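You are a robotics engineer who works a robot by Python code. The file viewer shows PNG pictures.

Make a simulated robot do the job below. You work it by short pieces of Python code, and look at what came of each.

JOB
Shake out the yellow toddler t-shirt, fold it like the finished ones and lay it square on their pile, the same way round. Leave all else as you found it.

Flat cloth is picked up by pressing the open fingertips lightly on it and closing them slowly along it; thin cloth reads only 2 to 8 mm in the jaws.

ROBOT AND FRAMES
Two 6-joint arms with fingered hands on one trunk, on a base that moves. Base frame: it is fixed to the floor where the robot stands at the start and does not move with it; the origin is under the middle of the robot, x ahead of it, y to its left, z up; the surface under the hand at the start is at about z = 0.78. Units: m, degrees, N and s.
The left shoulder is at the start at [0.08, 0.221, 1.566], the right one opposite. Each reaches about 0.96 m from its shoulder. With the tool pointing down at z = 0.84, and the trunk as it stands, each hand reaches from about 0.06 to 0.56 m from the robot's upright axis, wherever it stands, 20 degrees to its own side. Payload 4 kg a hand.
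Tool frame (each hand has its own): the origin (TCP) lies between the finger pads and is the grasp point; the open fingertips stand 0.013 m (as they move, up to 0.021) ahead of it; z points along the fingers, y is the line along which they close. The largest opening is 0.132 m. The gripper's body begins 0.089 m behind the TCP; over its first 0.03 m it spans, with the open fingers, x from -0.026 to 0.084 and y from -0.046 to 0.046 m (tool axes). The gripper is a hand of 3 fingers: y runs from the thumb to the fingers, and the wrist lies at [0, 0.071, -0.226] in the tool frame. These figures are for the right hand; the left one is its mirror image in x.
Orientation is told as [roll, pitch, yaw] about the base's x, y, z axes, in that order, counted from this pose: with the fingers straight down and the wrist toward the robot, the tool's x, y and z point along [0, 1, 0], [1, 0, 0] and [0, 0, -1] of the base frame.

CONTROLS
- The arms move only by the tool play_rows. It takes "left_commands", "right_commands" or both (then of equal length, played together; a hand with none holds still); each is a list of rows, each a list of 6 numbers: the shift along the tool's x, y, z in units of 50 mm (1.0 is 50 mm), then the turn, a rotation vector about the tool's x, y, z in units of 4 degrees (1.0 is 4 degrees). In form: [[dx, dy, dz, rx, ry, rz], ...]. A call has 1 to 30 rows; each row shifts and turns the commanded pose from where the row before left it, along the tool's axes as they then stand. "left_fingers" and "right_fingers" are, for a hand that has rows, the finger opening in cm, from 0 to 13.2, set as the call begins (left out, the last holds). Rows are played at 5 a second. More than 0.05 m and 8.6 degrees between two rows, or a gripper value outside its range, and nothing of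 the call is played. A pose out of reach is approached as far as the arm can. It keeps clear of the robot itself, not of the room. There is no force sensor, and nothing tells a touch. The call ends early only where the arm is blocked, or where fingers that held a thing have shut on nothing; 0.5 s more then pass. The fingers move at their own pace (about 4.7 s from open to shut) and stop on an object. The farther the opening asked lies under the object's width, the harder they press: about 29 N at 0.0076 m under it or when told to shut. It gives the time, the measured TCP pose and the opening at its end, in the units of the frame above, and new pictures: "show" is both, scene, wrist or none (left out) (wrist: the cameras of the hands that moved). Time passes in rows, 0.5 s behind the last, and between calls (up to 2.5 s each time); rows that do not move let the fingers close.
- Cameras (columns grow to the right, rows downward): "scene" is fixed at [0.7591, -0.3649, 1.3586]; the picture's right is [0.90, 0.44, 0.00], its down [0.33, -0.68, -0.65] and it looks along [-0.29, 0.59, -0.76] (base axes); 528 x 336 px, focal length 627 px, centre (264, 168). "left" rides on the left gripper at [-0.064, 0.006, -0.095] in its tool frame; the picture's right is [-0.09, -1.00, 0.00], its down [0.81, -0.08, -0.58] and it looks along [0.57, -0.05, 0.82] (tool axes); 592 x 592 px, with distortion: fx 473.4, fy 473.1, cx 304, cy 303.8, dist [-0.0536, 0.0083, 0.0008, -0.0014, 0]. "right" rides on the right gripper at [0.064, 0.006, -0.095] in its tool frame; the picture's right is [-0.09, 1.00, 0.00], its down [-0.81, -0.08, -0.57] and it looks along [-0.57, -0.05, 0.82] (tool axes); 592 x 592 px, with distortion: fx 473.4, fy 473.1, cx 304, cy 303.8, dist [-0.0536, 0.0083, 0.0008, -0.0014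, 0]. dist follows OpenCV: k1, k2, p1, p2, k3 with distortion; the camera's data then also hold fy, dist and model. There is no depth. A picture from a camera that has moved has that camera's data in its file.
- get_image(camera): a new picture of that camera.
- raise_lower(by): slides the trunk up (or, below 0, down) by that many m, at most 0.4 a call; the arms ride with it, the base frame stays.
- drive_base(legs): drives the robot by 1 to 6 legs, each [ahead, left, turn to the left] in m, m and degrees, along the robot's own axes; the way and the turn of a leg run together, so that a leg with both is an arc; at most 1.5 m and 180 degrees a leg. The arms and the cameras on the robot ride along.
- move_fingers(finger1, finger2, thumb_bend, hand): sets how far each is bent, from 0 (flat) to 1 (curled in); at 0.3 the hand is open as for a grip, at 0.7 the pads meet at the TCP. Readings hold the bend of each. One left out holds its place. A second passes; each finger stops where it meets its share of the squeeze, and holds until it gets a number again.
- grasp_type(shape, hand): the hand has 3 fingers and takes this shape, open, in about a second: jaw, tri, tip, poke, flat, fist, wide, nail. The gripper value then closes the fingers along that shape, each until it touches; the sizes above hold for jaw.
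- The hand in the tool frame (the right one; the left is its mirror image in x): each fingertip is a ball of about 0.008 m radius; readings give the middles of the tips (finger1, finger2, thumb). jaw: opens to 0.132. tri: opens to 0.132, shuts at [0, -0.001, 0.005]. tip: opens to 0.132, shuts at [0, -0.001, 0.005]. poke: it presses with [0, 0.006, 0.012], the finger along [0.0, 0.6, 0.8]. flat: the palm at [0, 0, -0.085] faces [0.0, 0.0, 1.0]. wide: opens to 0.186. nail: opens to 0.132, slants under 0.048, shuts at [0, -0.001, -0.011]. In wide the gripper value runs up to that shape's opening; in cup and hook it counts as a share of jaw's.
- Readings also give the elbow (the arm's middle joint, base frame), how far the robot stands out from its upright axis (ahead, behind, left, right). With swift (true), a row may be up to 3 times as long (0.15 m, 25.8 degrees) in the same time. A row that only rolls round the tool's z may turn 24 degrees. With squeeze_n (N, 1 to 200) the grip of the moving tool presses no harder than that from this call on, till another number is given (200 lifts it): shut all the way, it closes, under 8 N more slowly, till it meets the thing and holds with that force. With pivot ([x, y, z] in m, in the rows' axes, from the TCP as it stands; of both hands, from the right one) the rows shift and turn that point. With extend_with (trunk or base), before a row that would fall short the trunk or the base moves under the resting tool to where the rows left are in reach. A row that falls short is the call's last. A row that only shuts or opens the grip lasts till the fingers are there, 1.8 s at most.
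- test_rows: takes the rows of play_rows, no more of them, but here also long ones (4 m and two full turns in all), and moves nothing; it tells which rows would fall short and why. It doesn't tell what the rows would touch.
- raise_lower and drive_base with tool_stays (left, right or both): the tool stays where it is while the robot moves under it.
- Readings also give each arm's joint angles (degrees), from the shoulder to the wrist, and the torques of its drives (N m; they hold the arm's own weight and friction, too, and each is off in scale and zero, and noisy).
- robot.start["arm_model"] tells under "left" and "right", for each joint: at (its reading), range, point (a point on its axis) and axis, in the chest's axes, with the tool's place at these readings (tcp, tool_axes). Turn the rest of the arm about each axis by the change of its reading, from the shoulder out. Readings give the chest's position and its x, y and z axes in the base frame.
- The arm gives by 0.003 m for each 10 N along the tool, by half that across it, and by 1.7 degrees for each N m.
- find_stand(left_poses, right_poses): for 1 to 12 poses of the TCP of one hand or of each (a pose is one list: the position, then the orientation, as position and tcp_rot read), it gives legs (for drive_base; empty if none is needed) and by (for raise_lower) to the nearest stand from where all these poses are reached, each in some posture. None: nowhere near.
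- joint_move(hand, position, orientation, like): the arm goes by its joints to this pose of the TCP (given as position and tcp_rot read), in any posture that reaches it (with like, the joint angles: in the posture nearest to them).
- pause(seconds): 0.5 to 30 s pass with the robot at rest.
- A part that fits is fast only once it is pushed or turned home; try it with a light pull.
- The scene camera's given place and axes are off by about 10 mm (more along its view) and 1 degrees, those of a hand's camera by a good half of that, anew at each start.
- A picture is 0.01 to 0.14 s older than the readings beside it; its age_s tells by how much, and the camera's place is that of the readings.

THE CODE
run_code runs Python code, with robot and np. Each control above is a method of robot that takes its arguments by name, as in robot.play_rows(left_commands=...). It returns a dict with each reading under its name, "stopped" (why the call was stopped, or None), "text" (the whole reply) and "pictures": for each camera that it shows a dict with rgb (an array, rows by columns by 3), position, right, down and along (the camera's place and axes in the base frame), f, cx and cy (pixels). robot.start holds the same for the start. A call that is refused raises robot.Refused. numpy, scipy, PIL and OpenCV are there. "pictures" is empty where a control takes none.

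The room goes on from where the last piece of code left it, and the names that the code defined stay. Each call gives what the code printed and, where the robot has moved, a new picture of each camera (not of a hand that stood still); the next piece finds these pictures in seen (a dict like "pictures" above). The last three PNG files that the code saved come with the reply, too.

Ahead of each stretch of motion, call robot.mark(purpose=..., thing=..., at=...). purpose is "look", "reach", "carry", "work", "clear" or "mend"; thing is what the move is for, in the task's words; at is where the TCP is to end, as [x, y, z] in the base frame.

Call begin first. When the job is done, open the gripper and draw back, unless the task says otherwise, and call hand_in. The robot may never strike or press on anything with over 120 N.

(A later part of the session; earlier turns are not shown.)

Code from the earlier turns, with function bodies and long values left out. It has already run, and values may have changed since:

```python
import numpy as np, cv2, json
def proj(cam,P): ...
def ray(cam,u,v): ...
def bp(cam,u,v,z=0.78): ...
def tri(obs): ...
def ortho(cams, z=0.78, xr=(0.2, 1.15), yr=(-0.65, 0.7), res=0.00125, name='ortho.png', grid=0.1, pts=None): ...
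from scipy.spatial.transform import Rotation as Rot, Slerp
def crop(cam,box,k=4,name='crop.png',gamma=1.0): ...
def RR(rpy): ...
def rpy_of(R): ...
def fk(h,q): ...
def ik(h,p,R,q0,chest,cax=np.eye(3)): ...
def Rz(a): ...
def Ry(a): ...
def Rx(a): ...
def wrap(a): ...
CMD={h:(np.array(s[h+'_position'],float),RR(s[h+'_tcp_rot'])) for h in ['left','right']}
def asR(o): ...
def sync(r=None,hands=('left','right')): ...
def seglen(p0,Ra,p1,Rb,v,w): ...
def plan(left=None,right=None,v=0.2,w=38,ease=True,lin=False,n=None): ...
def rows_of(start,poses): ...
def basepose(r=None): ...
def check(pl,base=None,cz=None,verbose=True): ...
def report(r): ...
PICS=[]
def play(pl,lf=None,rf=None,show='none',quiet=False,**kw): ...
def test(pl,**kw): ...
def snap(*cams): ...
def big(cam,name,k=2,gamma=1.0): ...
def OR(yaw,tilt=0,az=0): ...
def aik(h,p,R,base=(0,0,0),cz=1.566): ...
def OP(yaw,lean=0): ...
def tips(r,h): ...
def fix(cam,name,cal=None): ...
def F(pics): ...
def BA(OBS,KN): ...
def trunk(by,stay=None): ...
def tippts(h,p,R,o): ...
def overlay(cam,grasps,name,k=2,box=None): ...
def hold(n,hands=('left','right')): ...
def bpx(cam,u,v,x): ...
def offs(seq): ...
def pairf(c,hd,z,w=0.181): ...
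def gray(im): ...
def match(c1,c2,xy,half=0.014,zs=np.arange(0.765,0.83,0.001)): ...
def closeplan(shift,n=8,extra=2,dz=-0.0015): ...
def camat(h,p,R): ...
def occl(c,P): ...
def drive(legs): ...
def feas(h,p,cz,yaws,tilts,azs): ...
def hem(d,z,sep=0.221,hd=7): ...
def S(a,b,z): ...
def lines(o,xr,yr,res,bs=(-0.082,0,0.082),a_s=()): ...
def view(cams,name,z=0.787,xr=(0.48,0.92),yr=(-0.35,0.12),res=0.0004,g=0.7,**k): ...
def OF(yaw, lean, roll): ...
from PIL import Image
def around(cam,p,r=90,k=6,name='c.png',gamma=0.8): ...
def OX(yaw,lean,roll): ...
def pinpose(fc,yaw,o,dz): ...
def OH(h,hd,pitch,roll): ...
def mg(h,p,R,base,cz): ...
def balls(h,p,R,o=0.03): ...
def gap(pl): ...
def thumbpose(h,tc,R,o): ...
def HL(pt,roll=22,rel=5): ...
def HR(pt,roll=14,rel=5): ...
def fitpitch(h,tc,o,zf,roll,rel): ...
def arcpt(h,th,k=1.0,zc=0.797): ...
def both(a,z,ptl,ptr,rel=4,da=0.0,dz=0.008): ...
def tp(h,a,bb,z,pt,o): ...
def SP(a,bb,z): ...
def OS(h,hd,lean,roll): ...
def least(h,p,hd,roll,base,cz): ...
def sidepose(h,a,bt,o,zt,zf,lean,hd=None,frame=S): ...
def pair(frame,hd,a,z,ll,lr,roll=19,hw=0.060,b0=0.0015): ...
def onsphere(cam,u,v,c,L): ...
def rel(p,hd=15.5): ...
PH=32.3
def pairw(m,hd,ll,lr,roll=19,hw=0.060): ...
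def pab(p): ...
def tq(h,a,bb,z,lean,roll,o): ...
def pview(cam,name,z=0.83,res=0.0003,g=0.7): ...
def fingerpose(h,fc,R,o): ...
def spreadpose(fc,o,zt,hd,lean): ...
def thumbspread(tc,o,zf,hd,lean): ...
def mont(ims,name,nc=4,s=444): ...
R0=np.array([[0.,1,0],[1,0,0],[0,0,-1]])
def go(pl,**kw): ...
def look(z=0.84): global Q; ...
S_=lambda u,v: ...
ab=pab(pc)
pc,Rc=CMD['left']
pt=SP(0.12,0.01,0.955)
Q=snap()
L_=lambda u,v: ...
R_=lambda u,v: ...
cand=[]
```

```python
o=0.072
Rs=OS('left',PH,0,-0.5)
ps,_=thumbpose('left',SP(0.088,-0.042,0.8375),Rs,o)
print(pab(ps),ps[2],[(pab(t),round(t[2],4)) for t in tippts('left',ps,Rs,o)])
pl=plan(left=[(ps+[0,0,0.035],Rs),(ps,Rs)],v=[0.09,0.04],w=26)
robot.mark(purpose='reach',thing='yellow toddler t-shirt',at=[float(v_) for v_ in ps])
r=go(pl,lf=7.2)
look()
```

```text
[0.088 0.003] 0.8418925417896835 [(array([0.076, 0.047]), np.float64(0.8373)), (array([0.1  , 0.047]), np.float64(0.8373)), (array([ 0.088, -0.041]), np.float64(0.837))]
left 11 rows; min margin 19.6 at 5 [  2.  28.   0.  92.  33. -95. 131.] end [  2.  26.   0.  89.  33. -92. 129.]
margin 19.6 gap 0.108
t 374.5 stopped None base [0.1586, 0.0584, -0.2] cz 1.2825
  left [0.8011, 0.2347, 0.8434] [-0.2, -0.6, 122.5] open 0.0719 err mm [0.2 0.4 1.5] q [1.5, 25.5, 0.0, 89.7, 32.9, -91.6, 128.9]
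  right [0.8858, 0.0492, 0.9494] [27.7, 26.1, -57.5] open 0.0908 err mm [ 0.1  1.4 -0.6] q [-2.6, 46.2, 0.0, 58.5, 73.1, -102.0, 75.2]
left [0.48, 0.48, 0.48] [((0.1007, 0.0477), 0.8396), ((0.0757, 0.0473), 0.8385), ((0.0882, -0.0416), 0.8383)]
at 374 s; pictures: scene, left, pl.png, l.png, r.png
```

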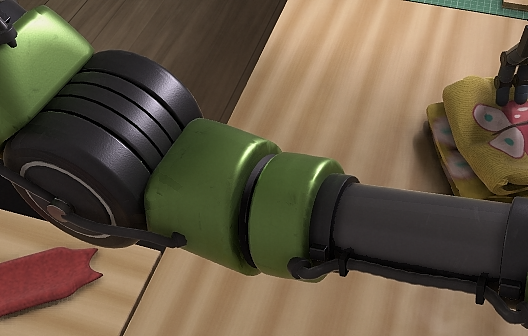

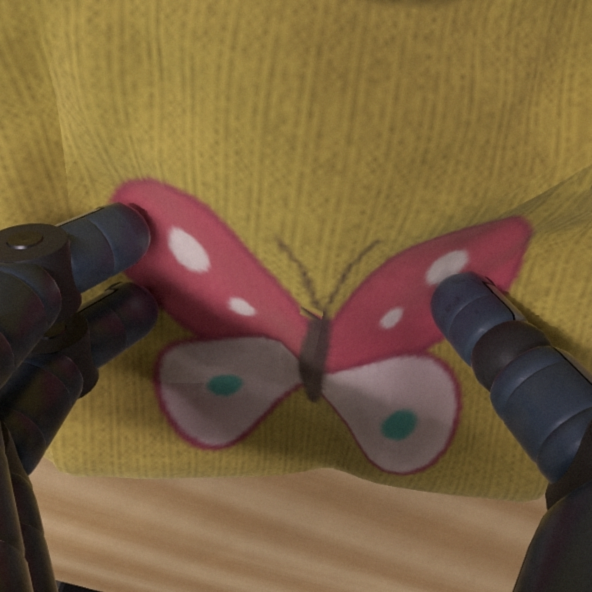

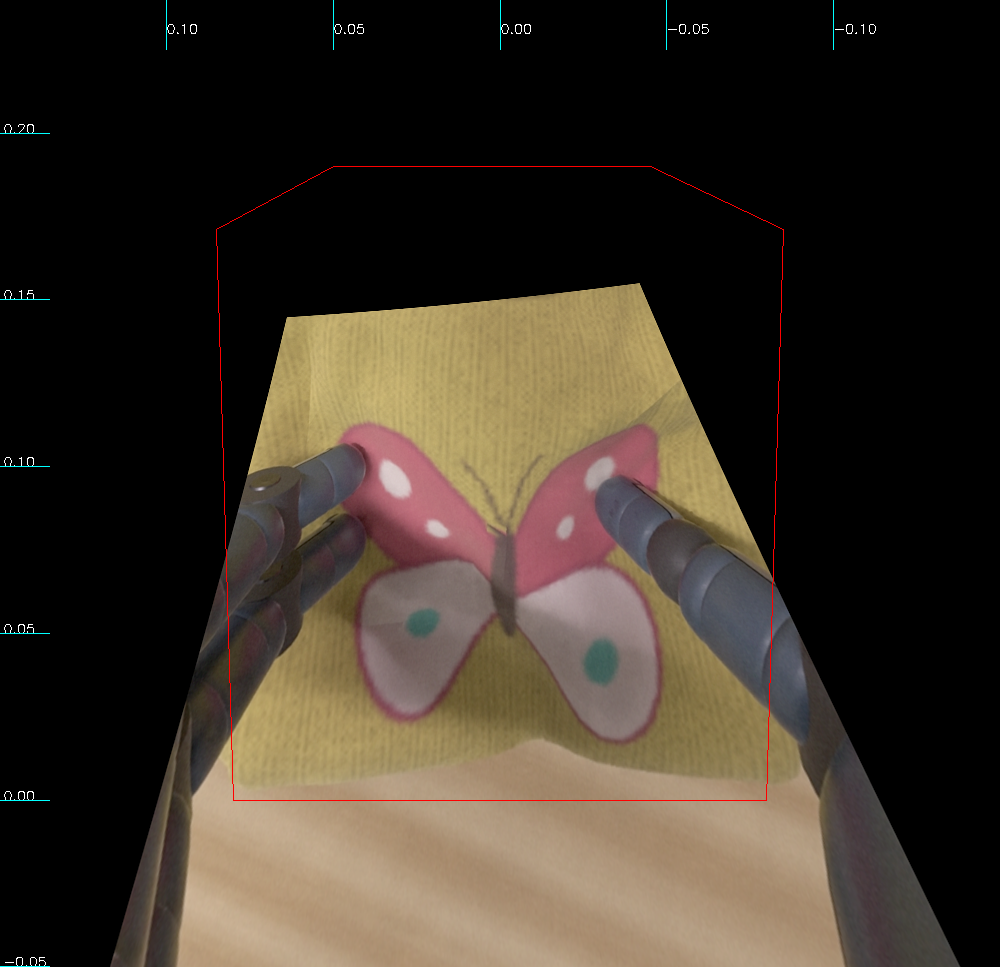

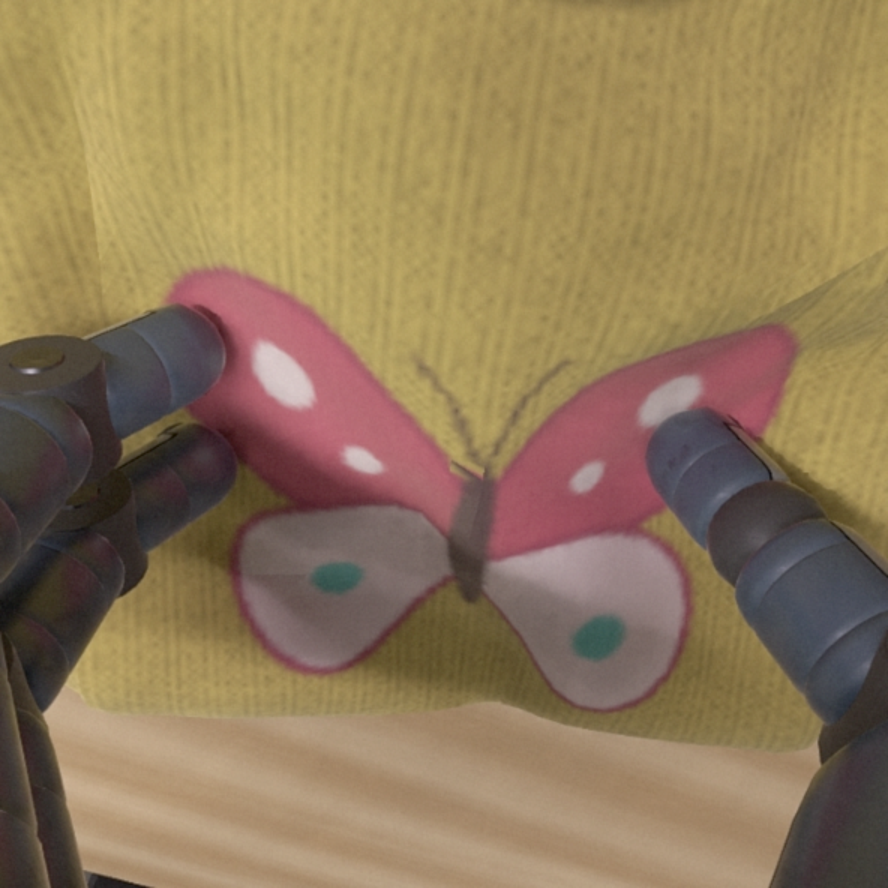

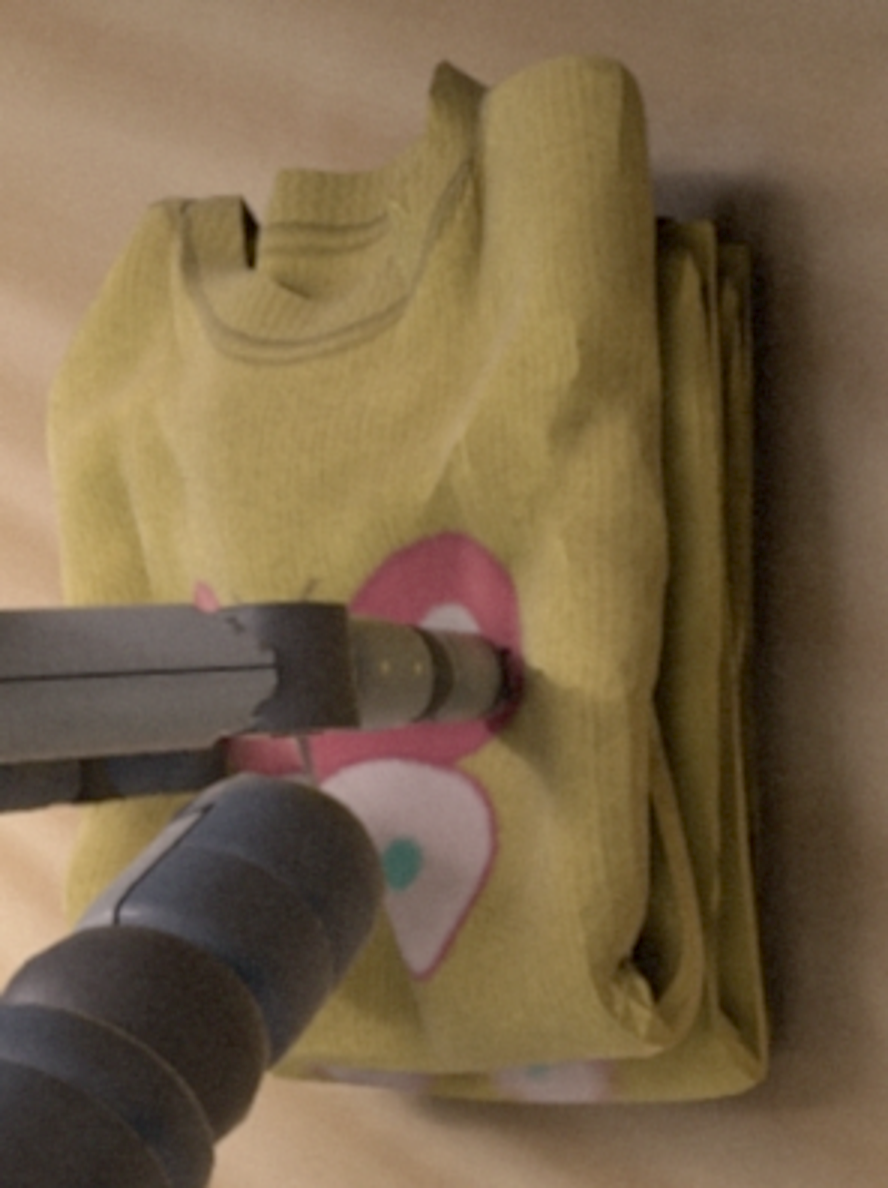

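```python
robot.mark(purpose='work',thing='yellow toddler t-shirt',at=[float(v_) for v_ in ps])
r=robot.move_fingers(thumb_bend=0.39,hand='left')
report(r); print(r['left_bend'],[ (pab(t),round(t[2],4)) for t in tips(r,'left')])
look()
```

```text
t 375.4 stopped None base [0.1586, 0.0584, -0.2] cz 1.2825
  left [0.8009, 0.2349, 0.8432] [-0.2, -0.6, 122.5] open 0.0887 err mm [0.  0.6 1.3] q [1.5, 25.5, 0.0, 89.7, 32.8, -91.6, 128.9]
  right [0.8857, 0.0493, 0.9495] [27.7, 26.1, -57.5] open 0.0908 err mm [ 0.   1.5 -0.5] q [-2.6, 46.2, 0.0, 58.5, 73.1, -102.0, 75.2]
[0.48, 0.48, 0.39] [(array([0.1007, 0.048 ]), np.float64(0.8394)), (array([0.0756, 0.0475]), np.float64(0.8383)), (array([ 0.0887, -0.0564]), np.float64(0.8381))]
at 375 s; pictures: scene, left, pl.png, l.png, r.png
```

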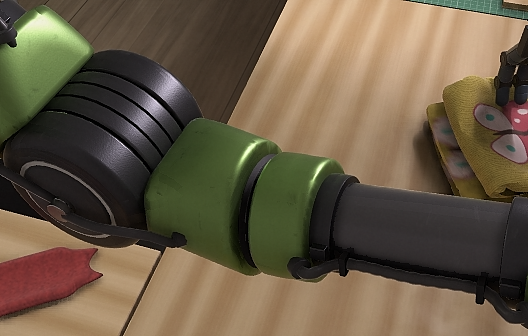

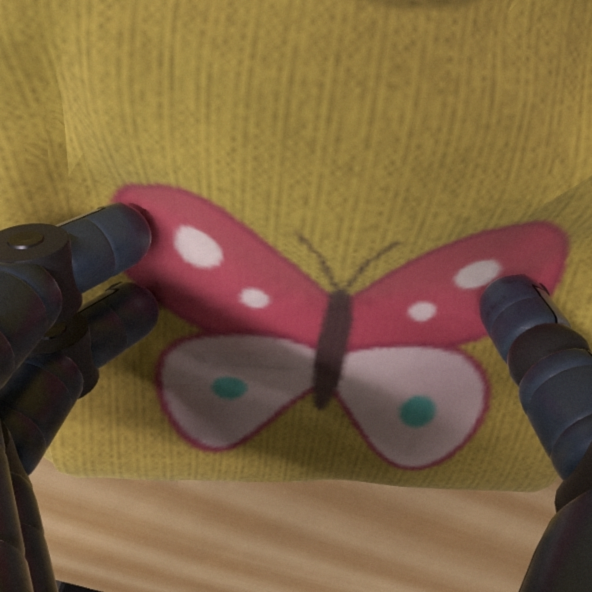

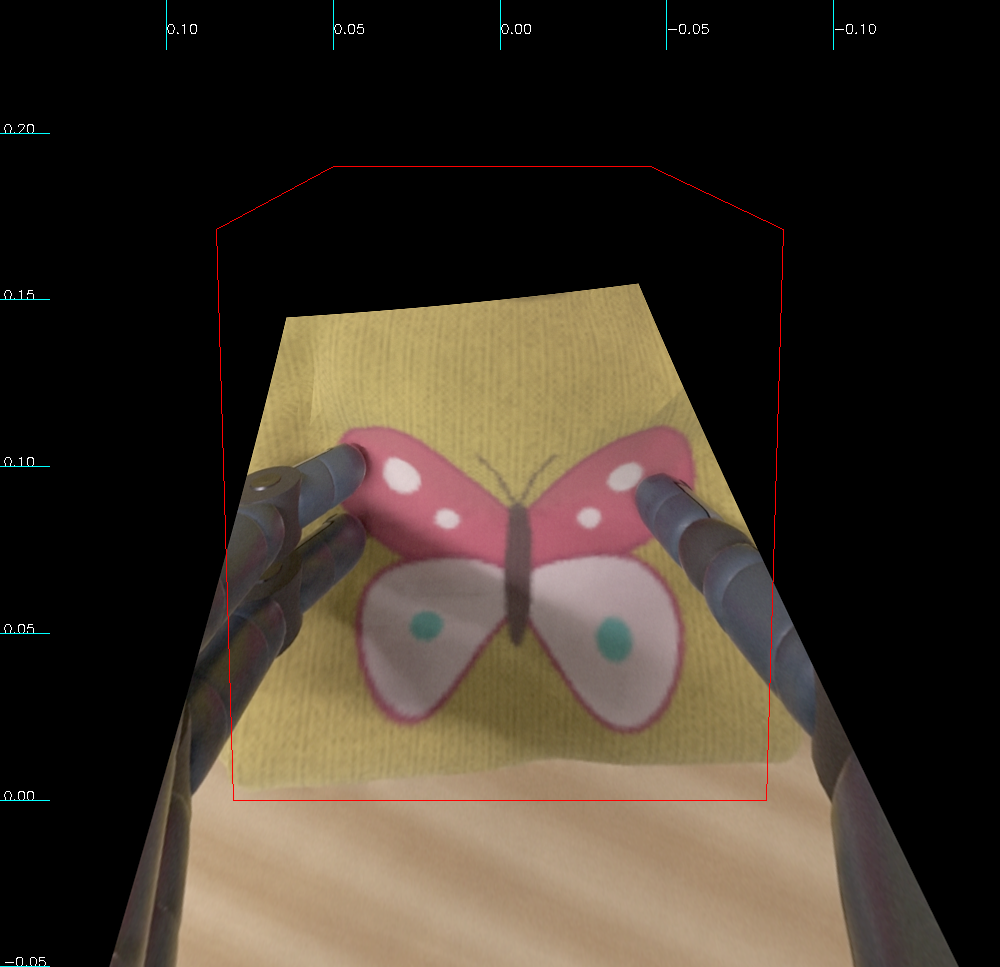

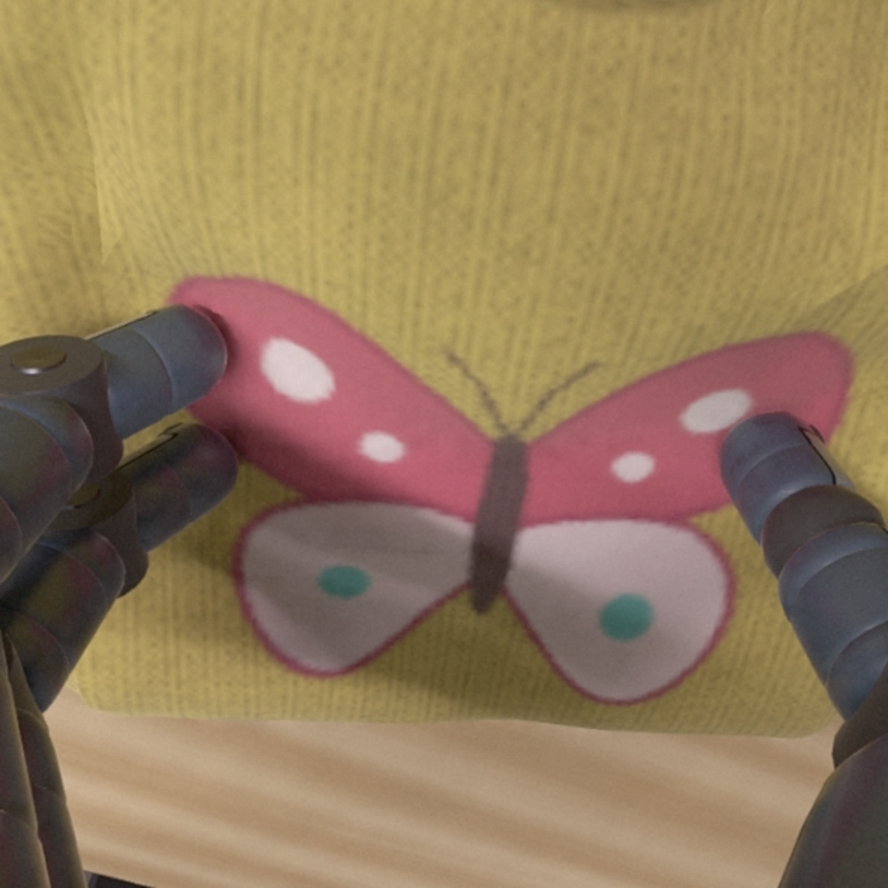

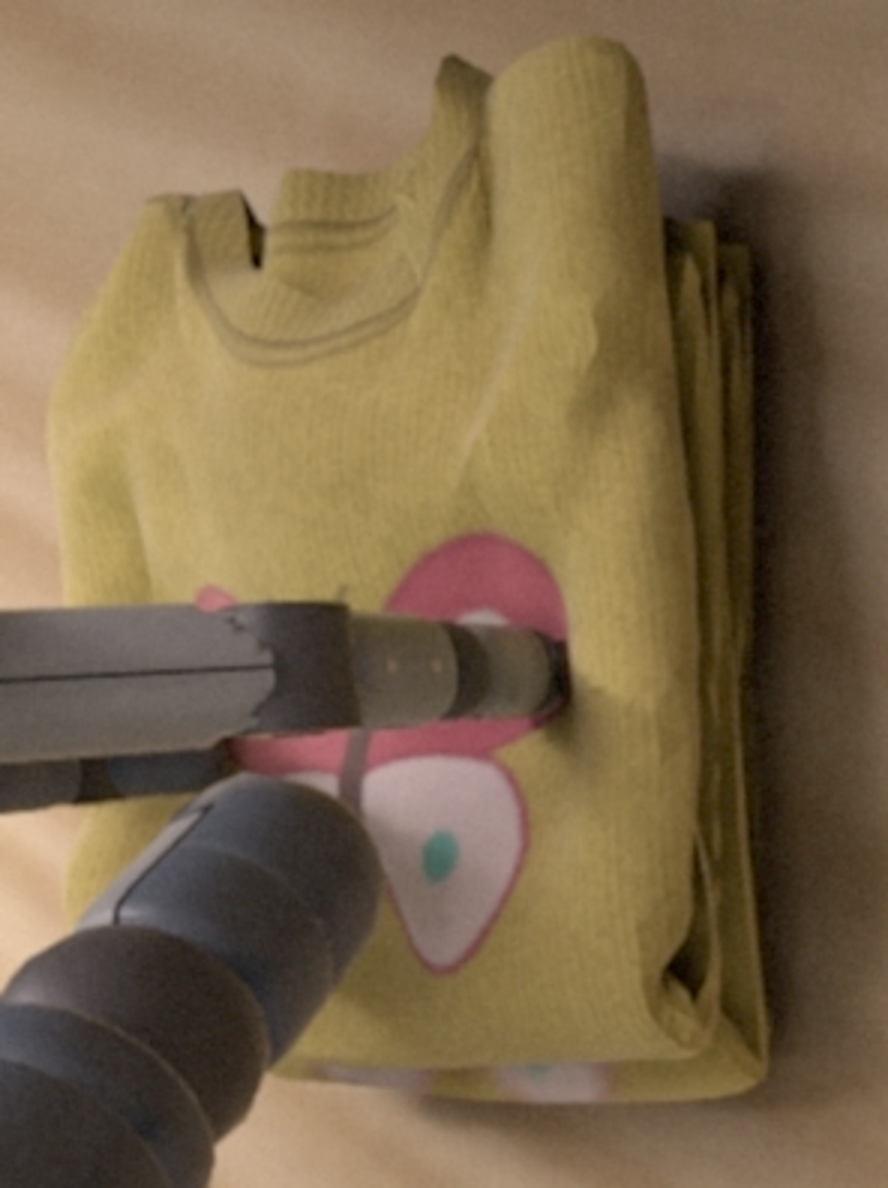

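```python
pc,Rc=CMD['left']; ab=pab(pc)
Rn=OS('left',PH-3.5,0,-0.5)
pt=SP(ab[0]-0.0065,ab[1]-0.001,pc[2])
robot.mark(purpose='work',thing='yellow toddler t-shirt',at=[float(v_) for v_ in pt])
r=go(plan(left=[(pt,Rn)],n=3))
pe=SP(0.11,0.03,0.96)
robot.mark(purpose='clear',thing='yellow toddler t-shirt',at=[float(v_) for v_ in pe])
r=go(plan(left=[(pt+[0,0,0.035],Rn),(pe,OS('left',PH,25,0))],v=[0.05,0.13],w=30))
look(0.835)
```

```text
left 3 rows; min margin 21.7 at 2 [  1.  26.   0.  89.  34. -93. 126.] end [  1.  26.   0.  89.  34. -93. 126.]
margin 21.7 gap 0.11
t 376.4 stopped None base [0.1587, 0.0584, -0.2] cz 1.2825
  left [0.796, 0.2308, 0.8431] [-0.2, -0.7, 119.0] open 0.0896 err mm [0.1 0.8 1.2] q [1.2, 25.2, 0.0, 90.1, 34.0, -93.3, 126.6]
  right [0.8859, 0.0492, 0.9494] [27.7, 26.1, -57.5] open 0.0908 err mm [ 0.2  1.4 -0.6] q [-2.6, 46.1, 0.0, 58.6, 73.1, -102.0, 75.2]
left [0.48, 0.48, 0.39] [((0.0971, 0.0463), 0.8394), ((0.072, 0.0474), 0.8383), ((0.0785, -0.0573), 0.8375)]
left 9 rows; min margin 17.8 at 3 [  1.  28.   0.  92.  35. -97. 129.] end [  0.  23.   0. 113.  22. -93. 123.]
margin 17.8 gap 0.109
t 378.8 stopped None base [0.1587, 0.0584, -0.2] cz 1.2825
  left [0.8049, 0.2689, 0.9602] [-24.9, -0.2, 122.4] open 0.0896 err mm [-0.1 -0.   0.2] q [-0.2, 22.2, 0.0, 113.2, 21.5, -93.4, 123.0]
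  right [0.886, 0.0492, 0.9493] [27.7, 26.1, -57.5] open 0.0908 err mm [ 0.3  1.4 -0.7] q [-2.6, 46.2, 0.0, 58.5, 73.1, -102.0, 75.2]
left [0.48, 0.48, 0.39] [((0.1229, 0.0745), 0.9617), ((0.1006, 0.0741), 0.9502), ((0.1124, -0.03), 0.9559)]
at 379 s; pictures: scene, left, pl.png, l.png, r.png
```

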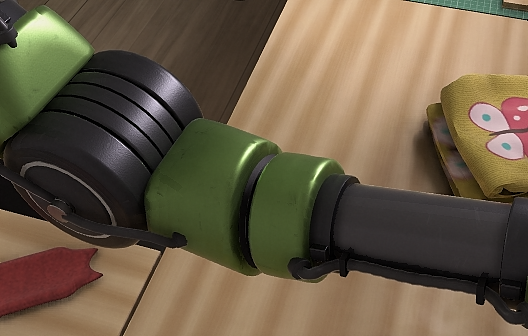

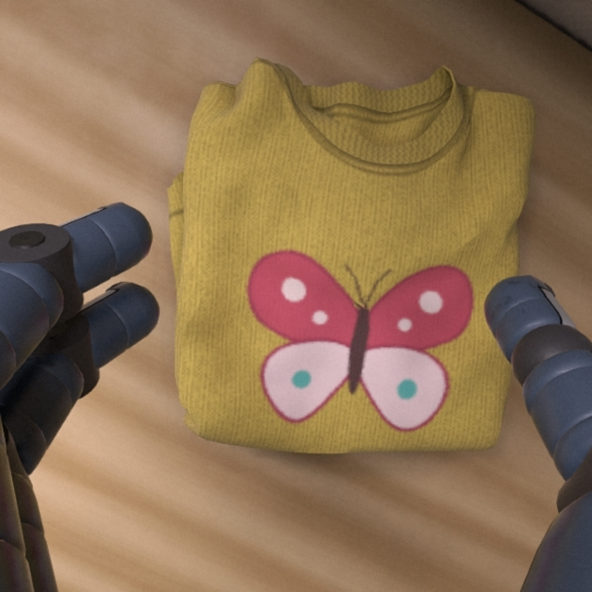

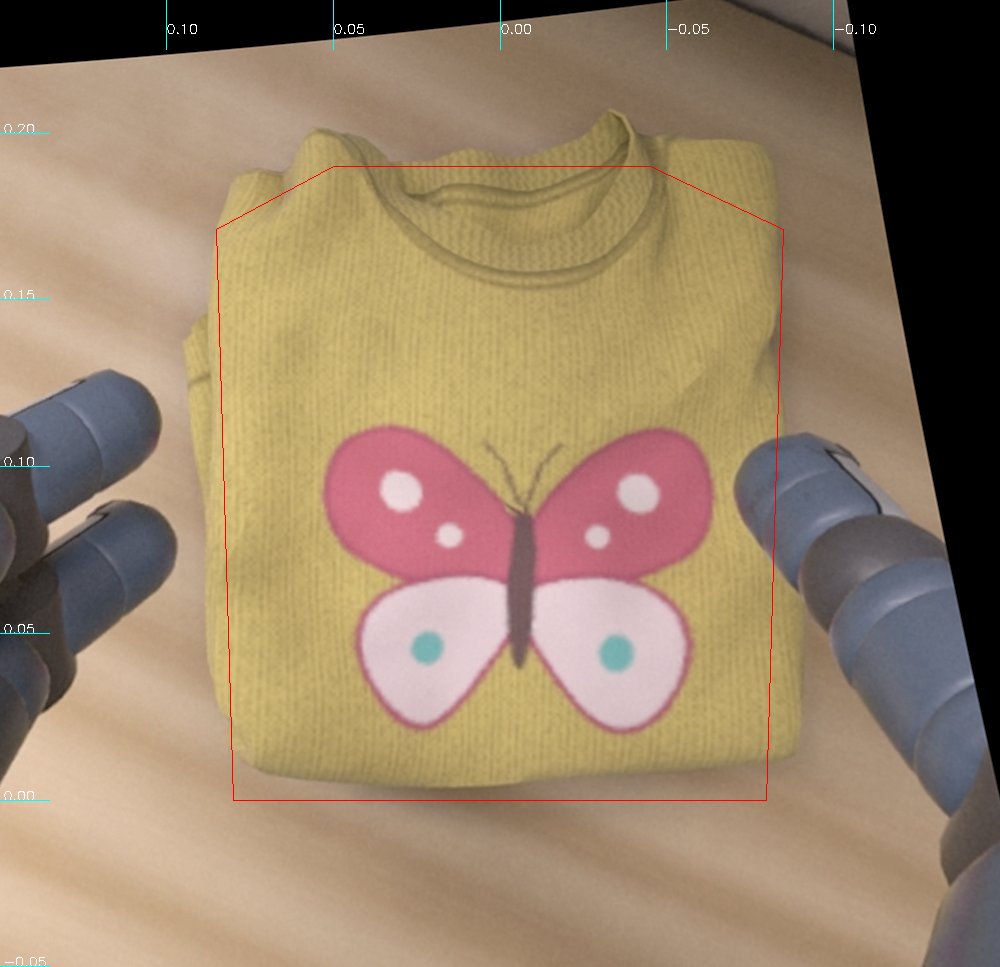

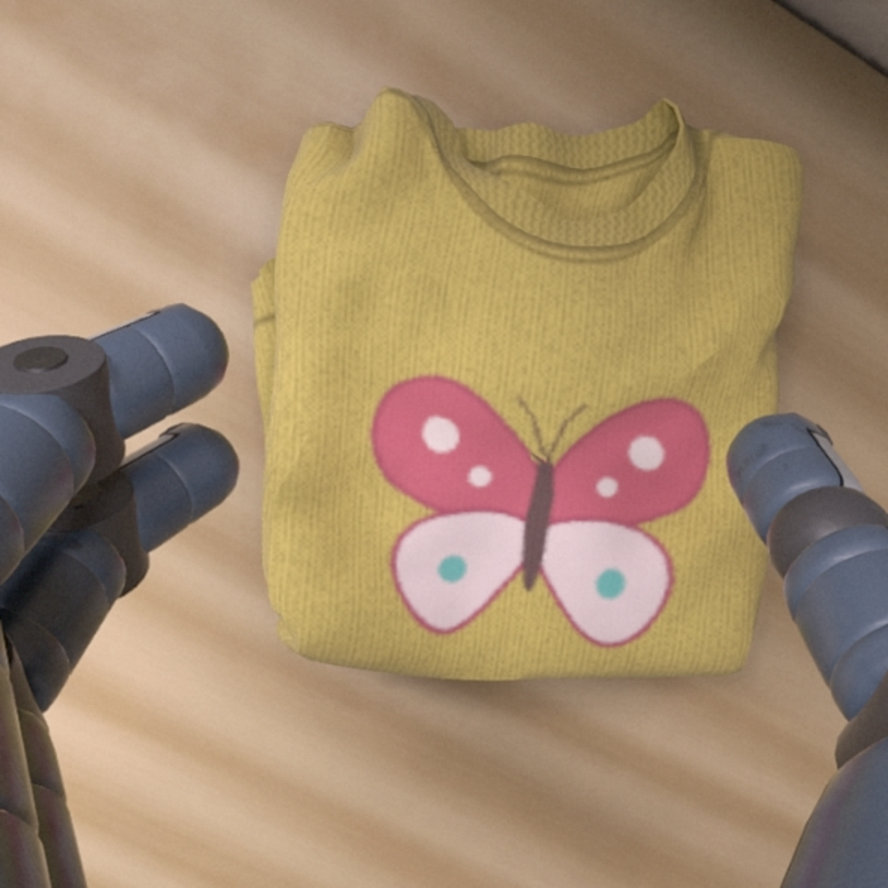

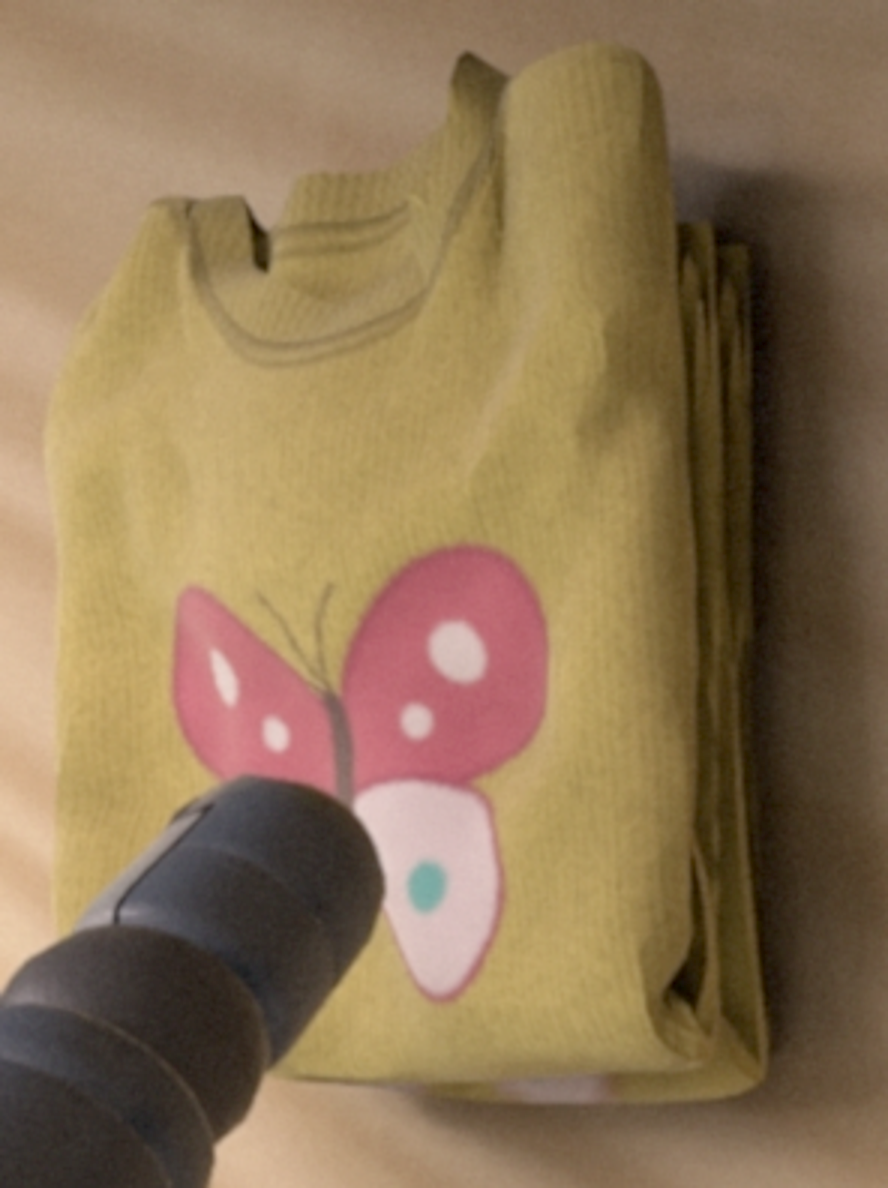

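```python
for n,ob in {'L big':[L_(440,435),R_(223,677)],'R big':[L_(646,452),R_(457,652)],'L small':[L_(479,476),R_(276,734)],'R small':[L_(607,487),R_(416,721)],'R dot':[L_(610,583),R_(426,886)],'Rlow tip':[L_(610,646),R_(440,1000)],'R neck':[L_(668,98),R_(466,52)],'L ant':[L_(519,398),R_(259,595)],'R ant':[L_(585,405),R_(331,585)],'V':[L_(592,260),R_(310,362)],'body top':[L_(545,463),R_(331,695)],'R shoulder':[L_(795,148),R_(650,55)]}.items():
    P,e=tri(ob); print(n,pab(P),round(P[2],4),e)
pview(PICS[0]['left'],'p0.png',0.815); pview(Q['left'],'p1.png',0.835)
Image.fromarray(np.hstack([np.array(Image.open('p0.png'))[:,100:900],np.array(Image.open('p1.png'))[:,100:900]])).save('cmp.png')
print({h:(robot.start[h+'_position'],robot.start[h+'_tcp_rot']) for h in ('left','right')})
Image.fromarray(np.vstack([PICS[0]['scene']['rgb'],robot.get_image(camera='scene')['pictures']['scene']['rgb']])).resize((1056,1344)).save('sc.png')
```

```text
L big [0.0956 0.0298] 0.8444 [array([ 0.9, -3.4]), array([-0.3,  2.5])]
R big [ 0.0945 -0.0397] 0.841 [array([ 0.7, -2.5]), array([-0.2,  2.2])]
L small [0.0823 0.0159] 0.8431 [array([ 0.6, -2.4]), array([-0.3,  1.9])]
R small [ 0.0818 -0.0274] 0.8425 [array([ 0.6, -2.4]), array([-0.2,  2. ])]
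R dot [ 0.0493 -0.031 ] 0.848 [array([ 0.1, -0.9]), array([-0.1,  0.7])]
Rlow tip [ 0.0268 -0.0333] 0.8499 [array([-0.1,  0.3]), array([ 0.1, -0.3])]
R neck [ 0.2154 -0.0395] 0.8201 [array([ 2.3, -5.7]), array([1. , 5.2])]
L ant [0.1103 0.0061] 0.8504 [array([ 1.1, -3.8]), array([-0.1,  3. ])]
R ant [ 0.1098 -0.0153] 0.8495 [array([ 1.1, -3.7]), array([-0.1,  3.1])]
V [ 0.1549 -0.0132] 0.8461 [array([ 1.2, -3.6]), array([0.3, 3. ])]
body top [ 0.0888 -0.0053] 0.8446 [array([ 0.7, -2.8]), array([-0.2,  2.3])]
R shoulder [ 0.2024 -0.0859] 0.8206 [array([ 1.2, -2.5]), array([0.4, 2.6])]
{'left': ([0.6002, 0.2215, 0.9465], [0.0, 0.1, 0.0]), 'right': ([0.5843, -0.1103, 0.9473], [0.0, 0.1, 0.0])}
at 379 s; pictures: p1.png, cmp.png, sc.png
```

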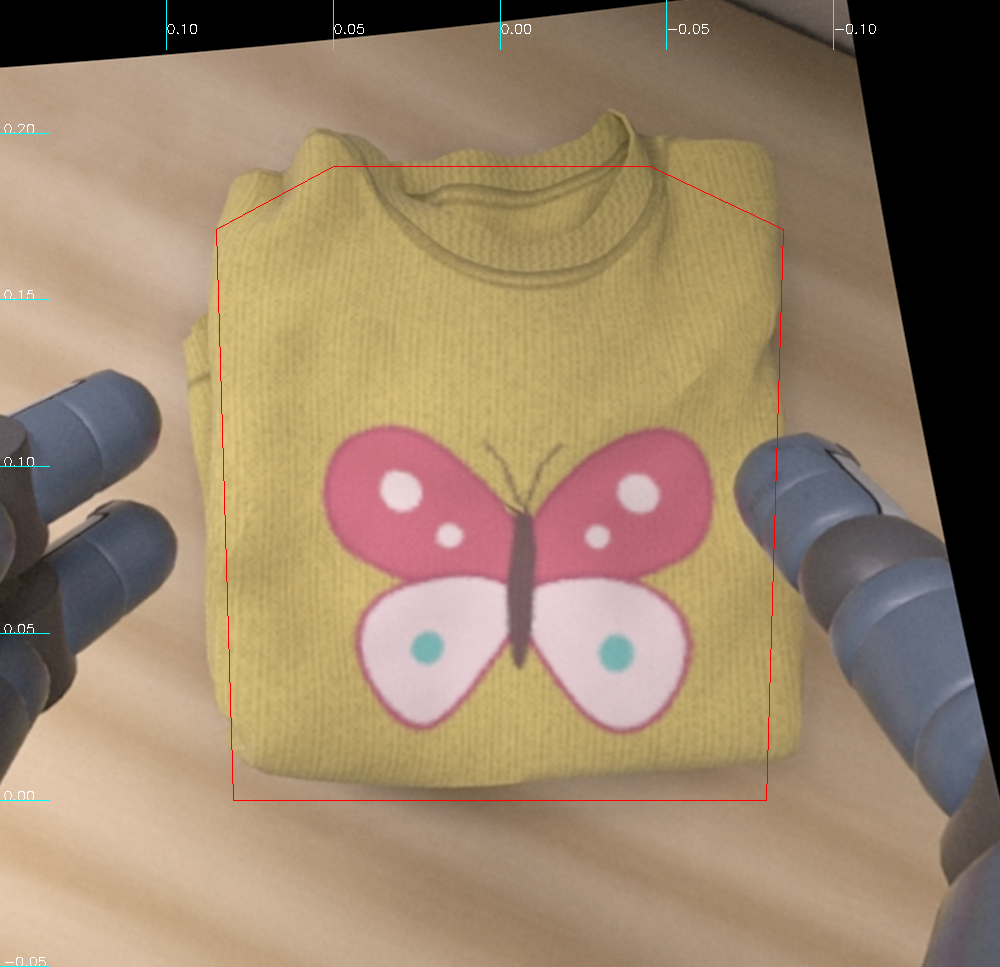

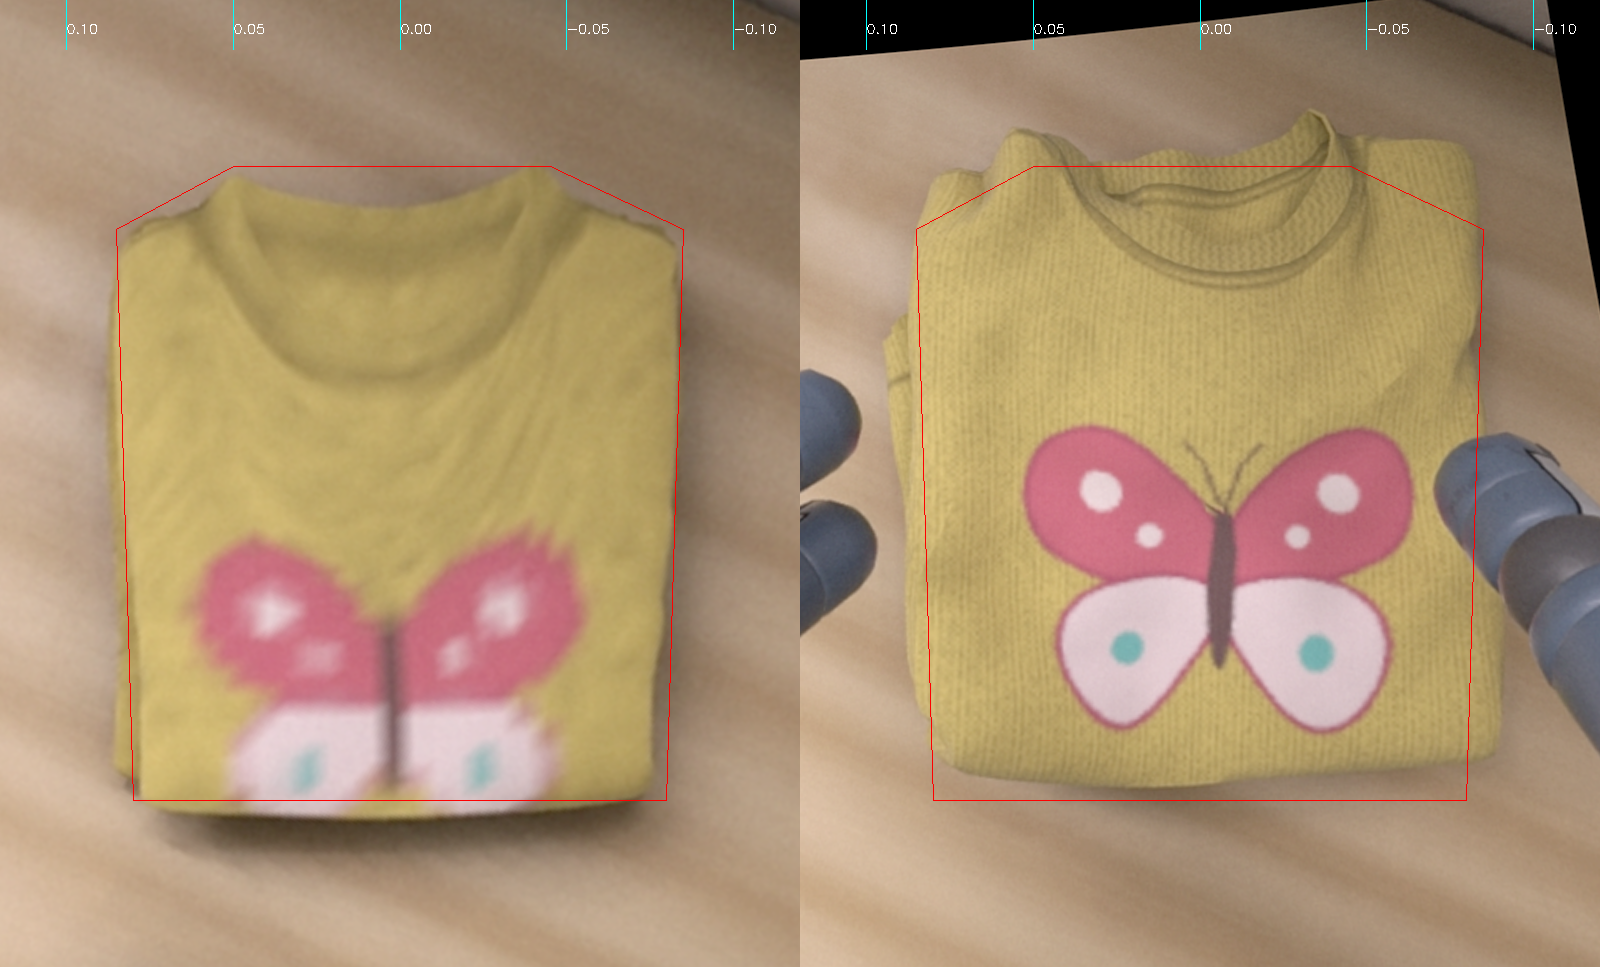

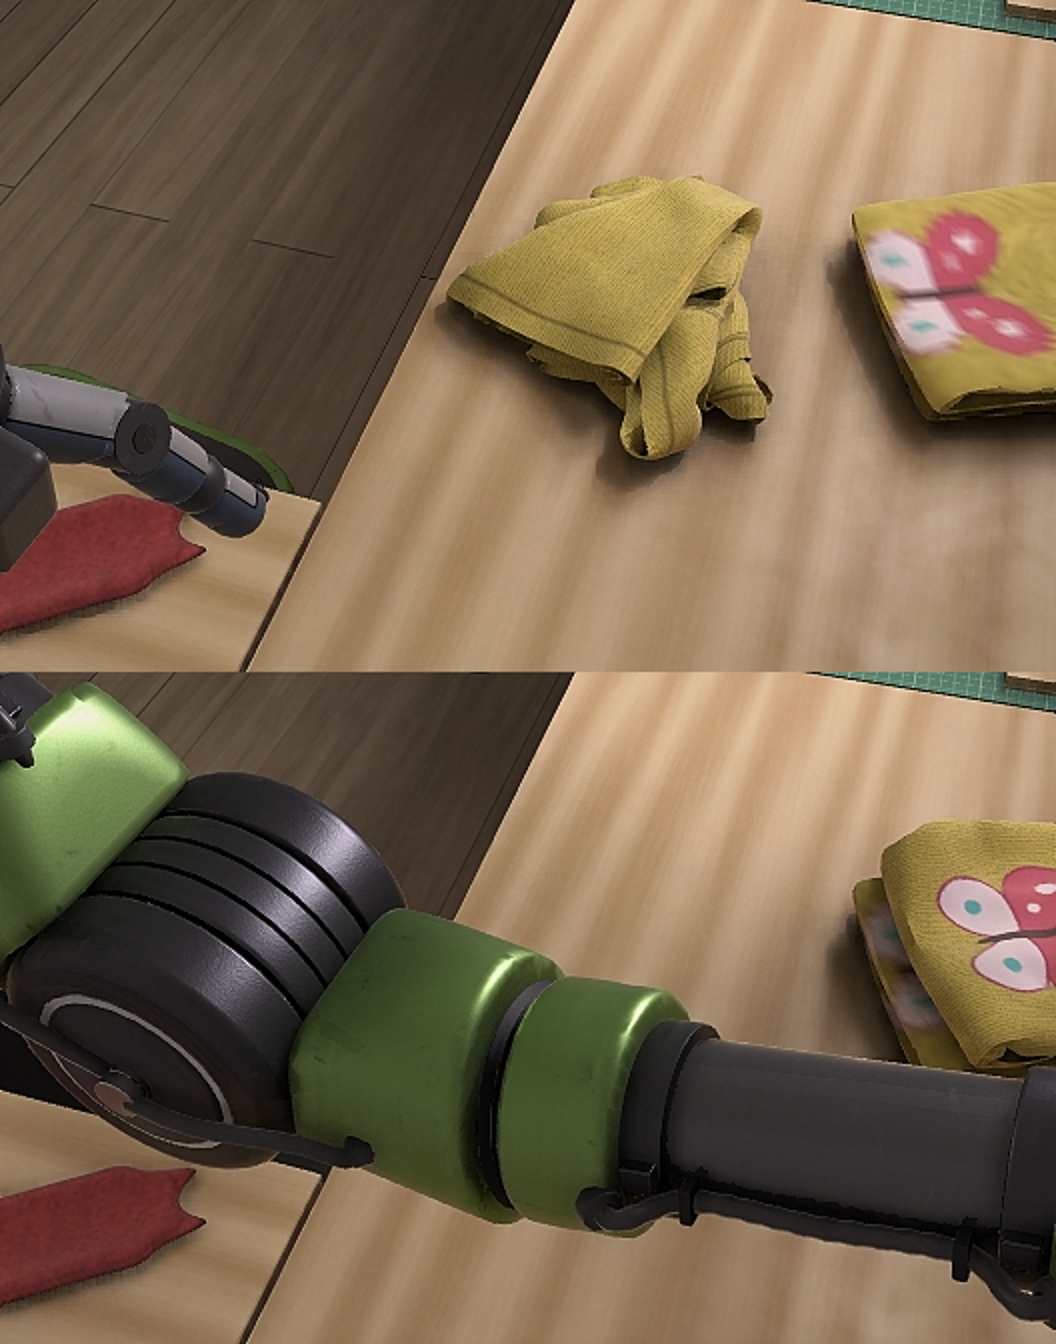

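```python
for n,(u,v) in {'L hem corner':(253,283),'L hem2':(275,259),'L shoulder':(305,130),'R shoulder':(797,148),'fold mid':(500,680),'fold L':(310,657),'fold R':(740,673)}.items():
    print(n,[(z,pab(bp(Q['left'],u/1.5,v/1.5,z))) for z in (0.818,0.83)])
def tcp_of(cam,h):
    sx=1 if h=='right' else -1
    a=np.array([-0.57*sx,-0.05,0.82]); rr=np.array([-0.09,1.0*sx,0.0]); d=np.array([-0.81*sx,-0.08,-0.57])
    M=np.stack([rr,d,a],1); U,_,Vt=np.linalg.svd(M); M=U@Vt
    Rt=np.stack([cam['right'],cam['down'],cam['along']],1)@M.T
    return cam['position']-Rt@np.array([0.064*sx,0.006,-0.095]),Rt
for i in range(56,85):
    s=str(i)
    for h in ('left','right'):
        if h in PICS[i]:
            p_,Rt=tcp_of(PICS[i][h],h); s+='  %s %s %s'%(h,p_.round(3),Rot.from_matrix(Rt@R0.T).as_euler('xyz',degrees=True).round(0))
    print(s)
mont([PICS[i]['left']['rgb'] for i in range(57,77) if 'left' in PICS[i]],'hl.png',5,380)
mont([PICS[i]['scene']['rgb'] for i in range(57,84) if 'scene' in PICS[i]][-20:],'hs.png',5,380)
```

```text
L hem corner [(0.818, array([0.1382, 0.0986])), (0.83, array([0.1377, 0.0956]))]
L hem2 [(0.818, array([0.1469, 0.0913])), (0.83, array([0.146 , 0.0887]))]
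L shoulder [(0.818, array([0.1905, 0.0834])), (0.83, array([0.1875, 0.0811]))]
R shoulder [(0.818, array([ 0.2019, -0.0874])), (0.83, array([ 0.1984, -0.0816]))]
fold mid [(0.818, array([-0.0043, -0.0017])), (0.83, array([0.0019, 0.    ]))]
fold L [(0.818, array([0.0003, 0.0721])), (0.83, array([0.0063, 0.0704]))]
fold R [(0.818, array([ 0.0042, -0.0973])), (0.83, array([ 0.01 , -0.091]))]
56  left [ 0.619 -0.104  0.8  ] [ 0.  2. 92.]
57  left [ 0.618 -0.105  0.801] [ 0.  3. 92.]
58  left [ 0.615 -0.096  0.929] [-25.   0.  94.]  right [ 0.706 -0.34   0.966] [  35.    0. -103.]
59  left [ 0.619 -0.11   0.807] [ 0.  0. 76.]
60  left [ 0.595 -0.146  0.815] [ 0. -0. 48.]
61  left [ 0.597 -0.122  0.851] [-4.  0. 50.]  right [ 0.706 -0.34   0.966] [  35.    0. -103.]
62  left [ 0.584 -0.166  0.808] [-3.  0. 46.]  right [ 0.706 -0.339  0.966] [  35.    0. -103.]
63  left [ 0.66 -0.12  0.97] [-25.   0.  80.]  right [ 0.706 -0.34   0.966] [  35.    0. -103.]
64  left [ 0.653 -0.119  0.799] [  0.   0. 105.]
65  left [ 0.653 -0.119  0.863] [  0.   0. 105.]  right [ 0.706 -0.339  1.03 ] [  35.    0. -103.]
66  left [ 0.498 -0.085  0.839] [-22. -20.  18.]  right [ 0.529 -0.214  0.842] [ 14. -33.   9.]
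67  left [ 0.496 -0.087  0.799] [-22. -30.  18.]  right [ 0.53  -0.211  0.799] [ 14. -30.   9.]
68  left [ 0.498 -0.088  0.825] [-22. -22.  18.]  right [ 0.531 -0.211  0.825] [ 14. -30.   9.]
69  left [ 0.495 -0.086  0.825] [-22.  -9.  18.]  right [ 0.549 -0.213  0.847] [ 14. -12.   9.]
70  left [ 0.486 -0.092  0.797] [-20. -18.  13.]  right [ 0.526 -0.212  0.799] [ 12. -13.  16.]
71  left [ 0.544 -0.078  0.916] [-21. -24.  15.]  right [ 0.58  -0.199  0.911] [ 13. -28.  14.]
72  left [ 0.765 -0.024  0.895] [-21. -22.  22.]  right [ 0.788 -0.149  0.891] [ 13. -32.   9.]
73  left [ 0.783 -0.02   0.862] [-21. -24.  22.]  right [ 0.805 -0.145  0.857] [ 13. -26.   8.]
74  left [ 0.823 -0.01   0.815] [-23. -15.  21.]  right [ 0.851 -0.133  0.815] [ 15. -22.   9.]
75  left [0.866 0.009 0.848] [-23. -30.  21.]  right [ 0.896 -0.128  0.849] [ 15. -35.   9.]
76  left [ 0.767 -0.004  0.954] [-27.   8. 104.]  right [ 0.807 -0.165  0.954] [ 28.   8. -76.]
77  left [ 0.786 -0.008  0.799] [ -2.  11. 104.]  right [ 0.819 -0.147  0.8  ] [  2.  13. -76.]
78  left [ 0.789 -0.021  0.799] [ -2.  19. 104.]  right [ 0.816 -0.133  0.8  ] [  4.  20. -76.]
79  left [ 0.782 -0.022  0.845] [ -7.  19. 104.]  right [ 0.809 -0.137  0.845] [ 10.  19. -76.]
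80  left [ 0.738 -0.021  0.985] [-29.  19. 106.]  right [ 0.767 -0.136  0.985] [ 32.  19. -74.]
81  left [0.76  0.277 0.953] [-26.  19. 122.]  right [0.825 0.179 0.951] [ 26.  19. -57.]
82  left [0.797 0.303 0.841] [-18.  27. 123.]  right [0.866 0.198 0.842] [ 27.  27. -57.]
83  left [0.758 0.361 0.864] [-20.  17. 123.]  right [0.9   0.137 0.862] [ 28.  17. -58.]
84  left [0.755 0.326 0.976] [-30.  10. 122.]  right [0.868 0.151 0.974] [ 30.  10. -57.]
at 379 s; pictures: hl.png, hs.png
```

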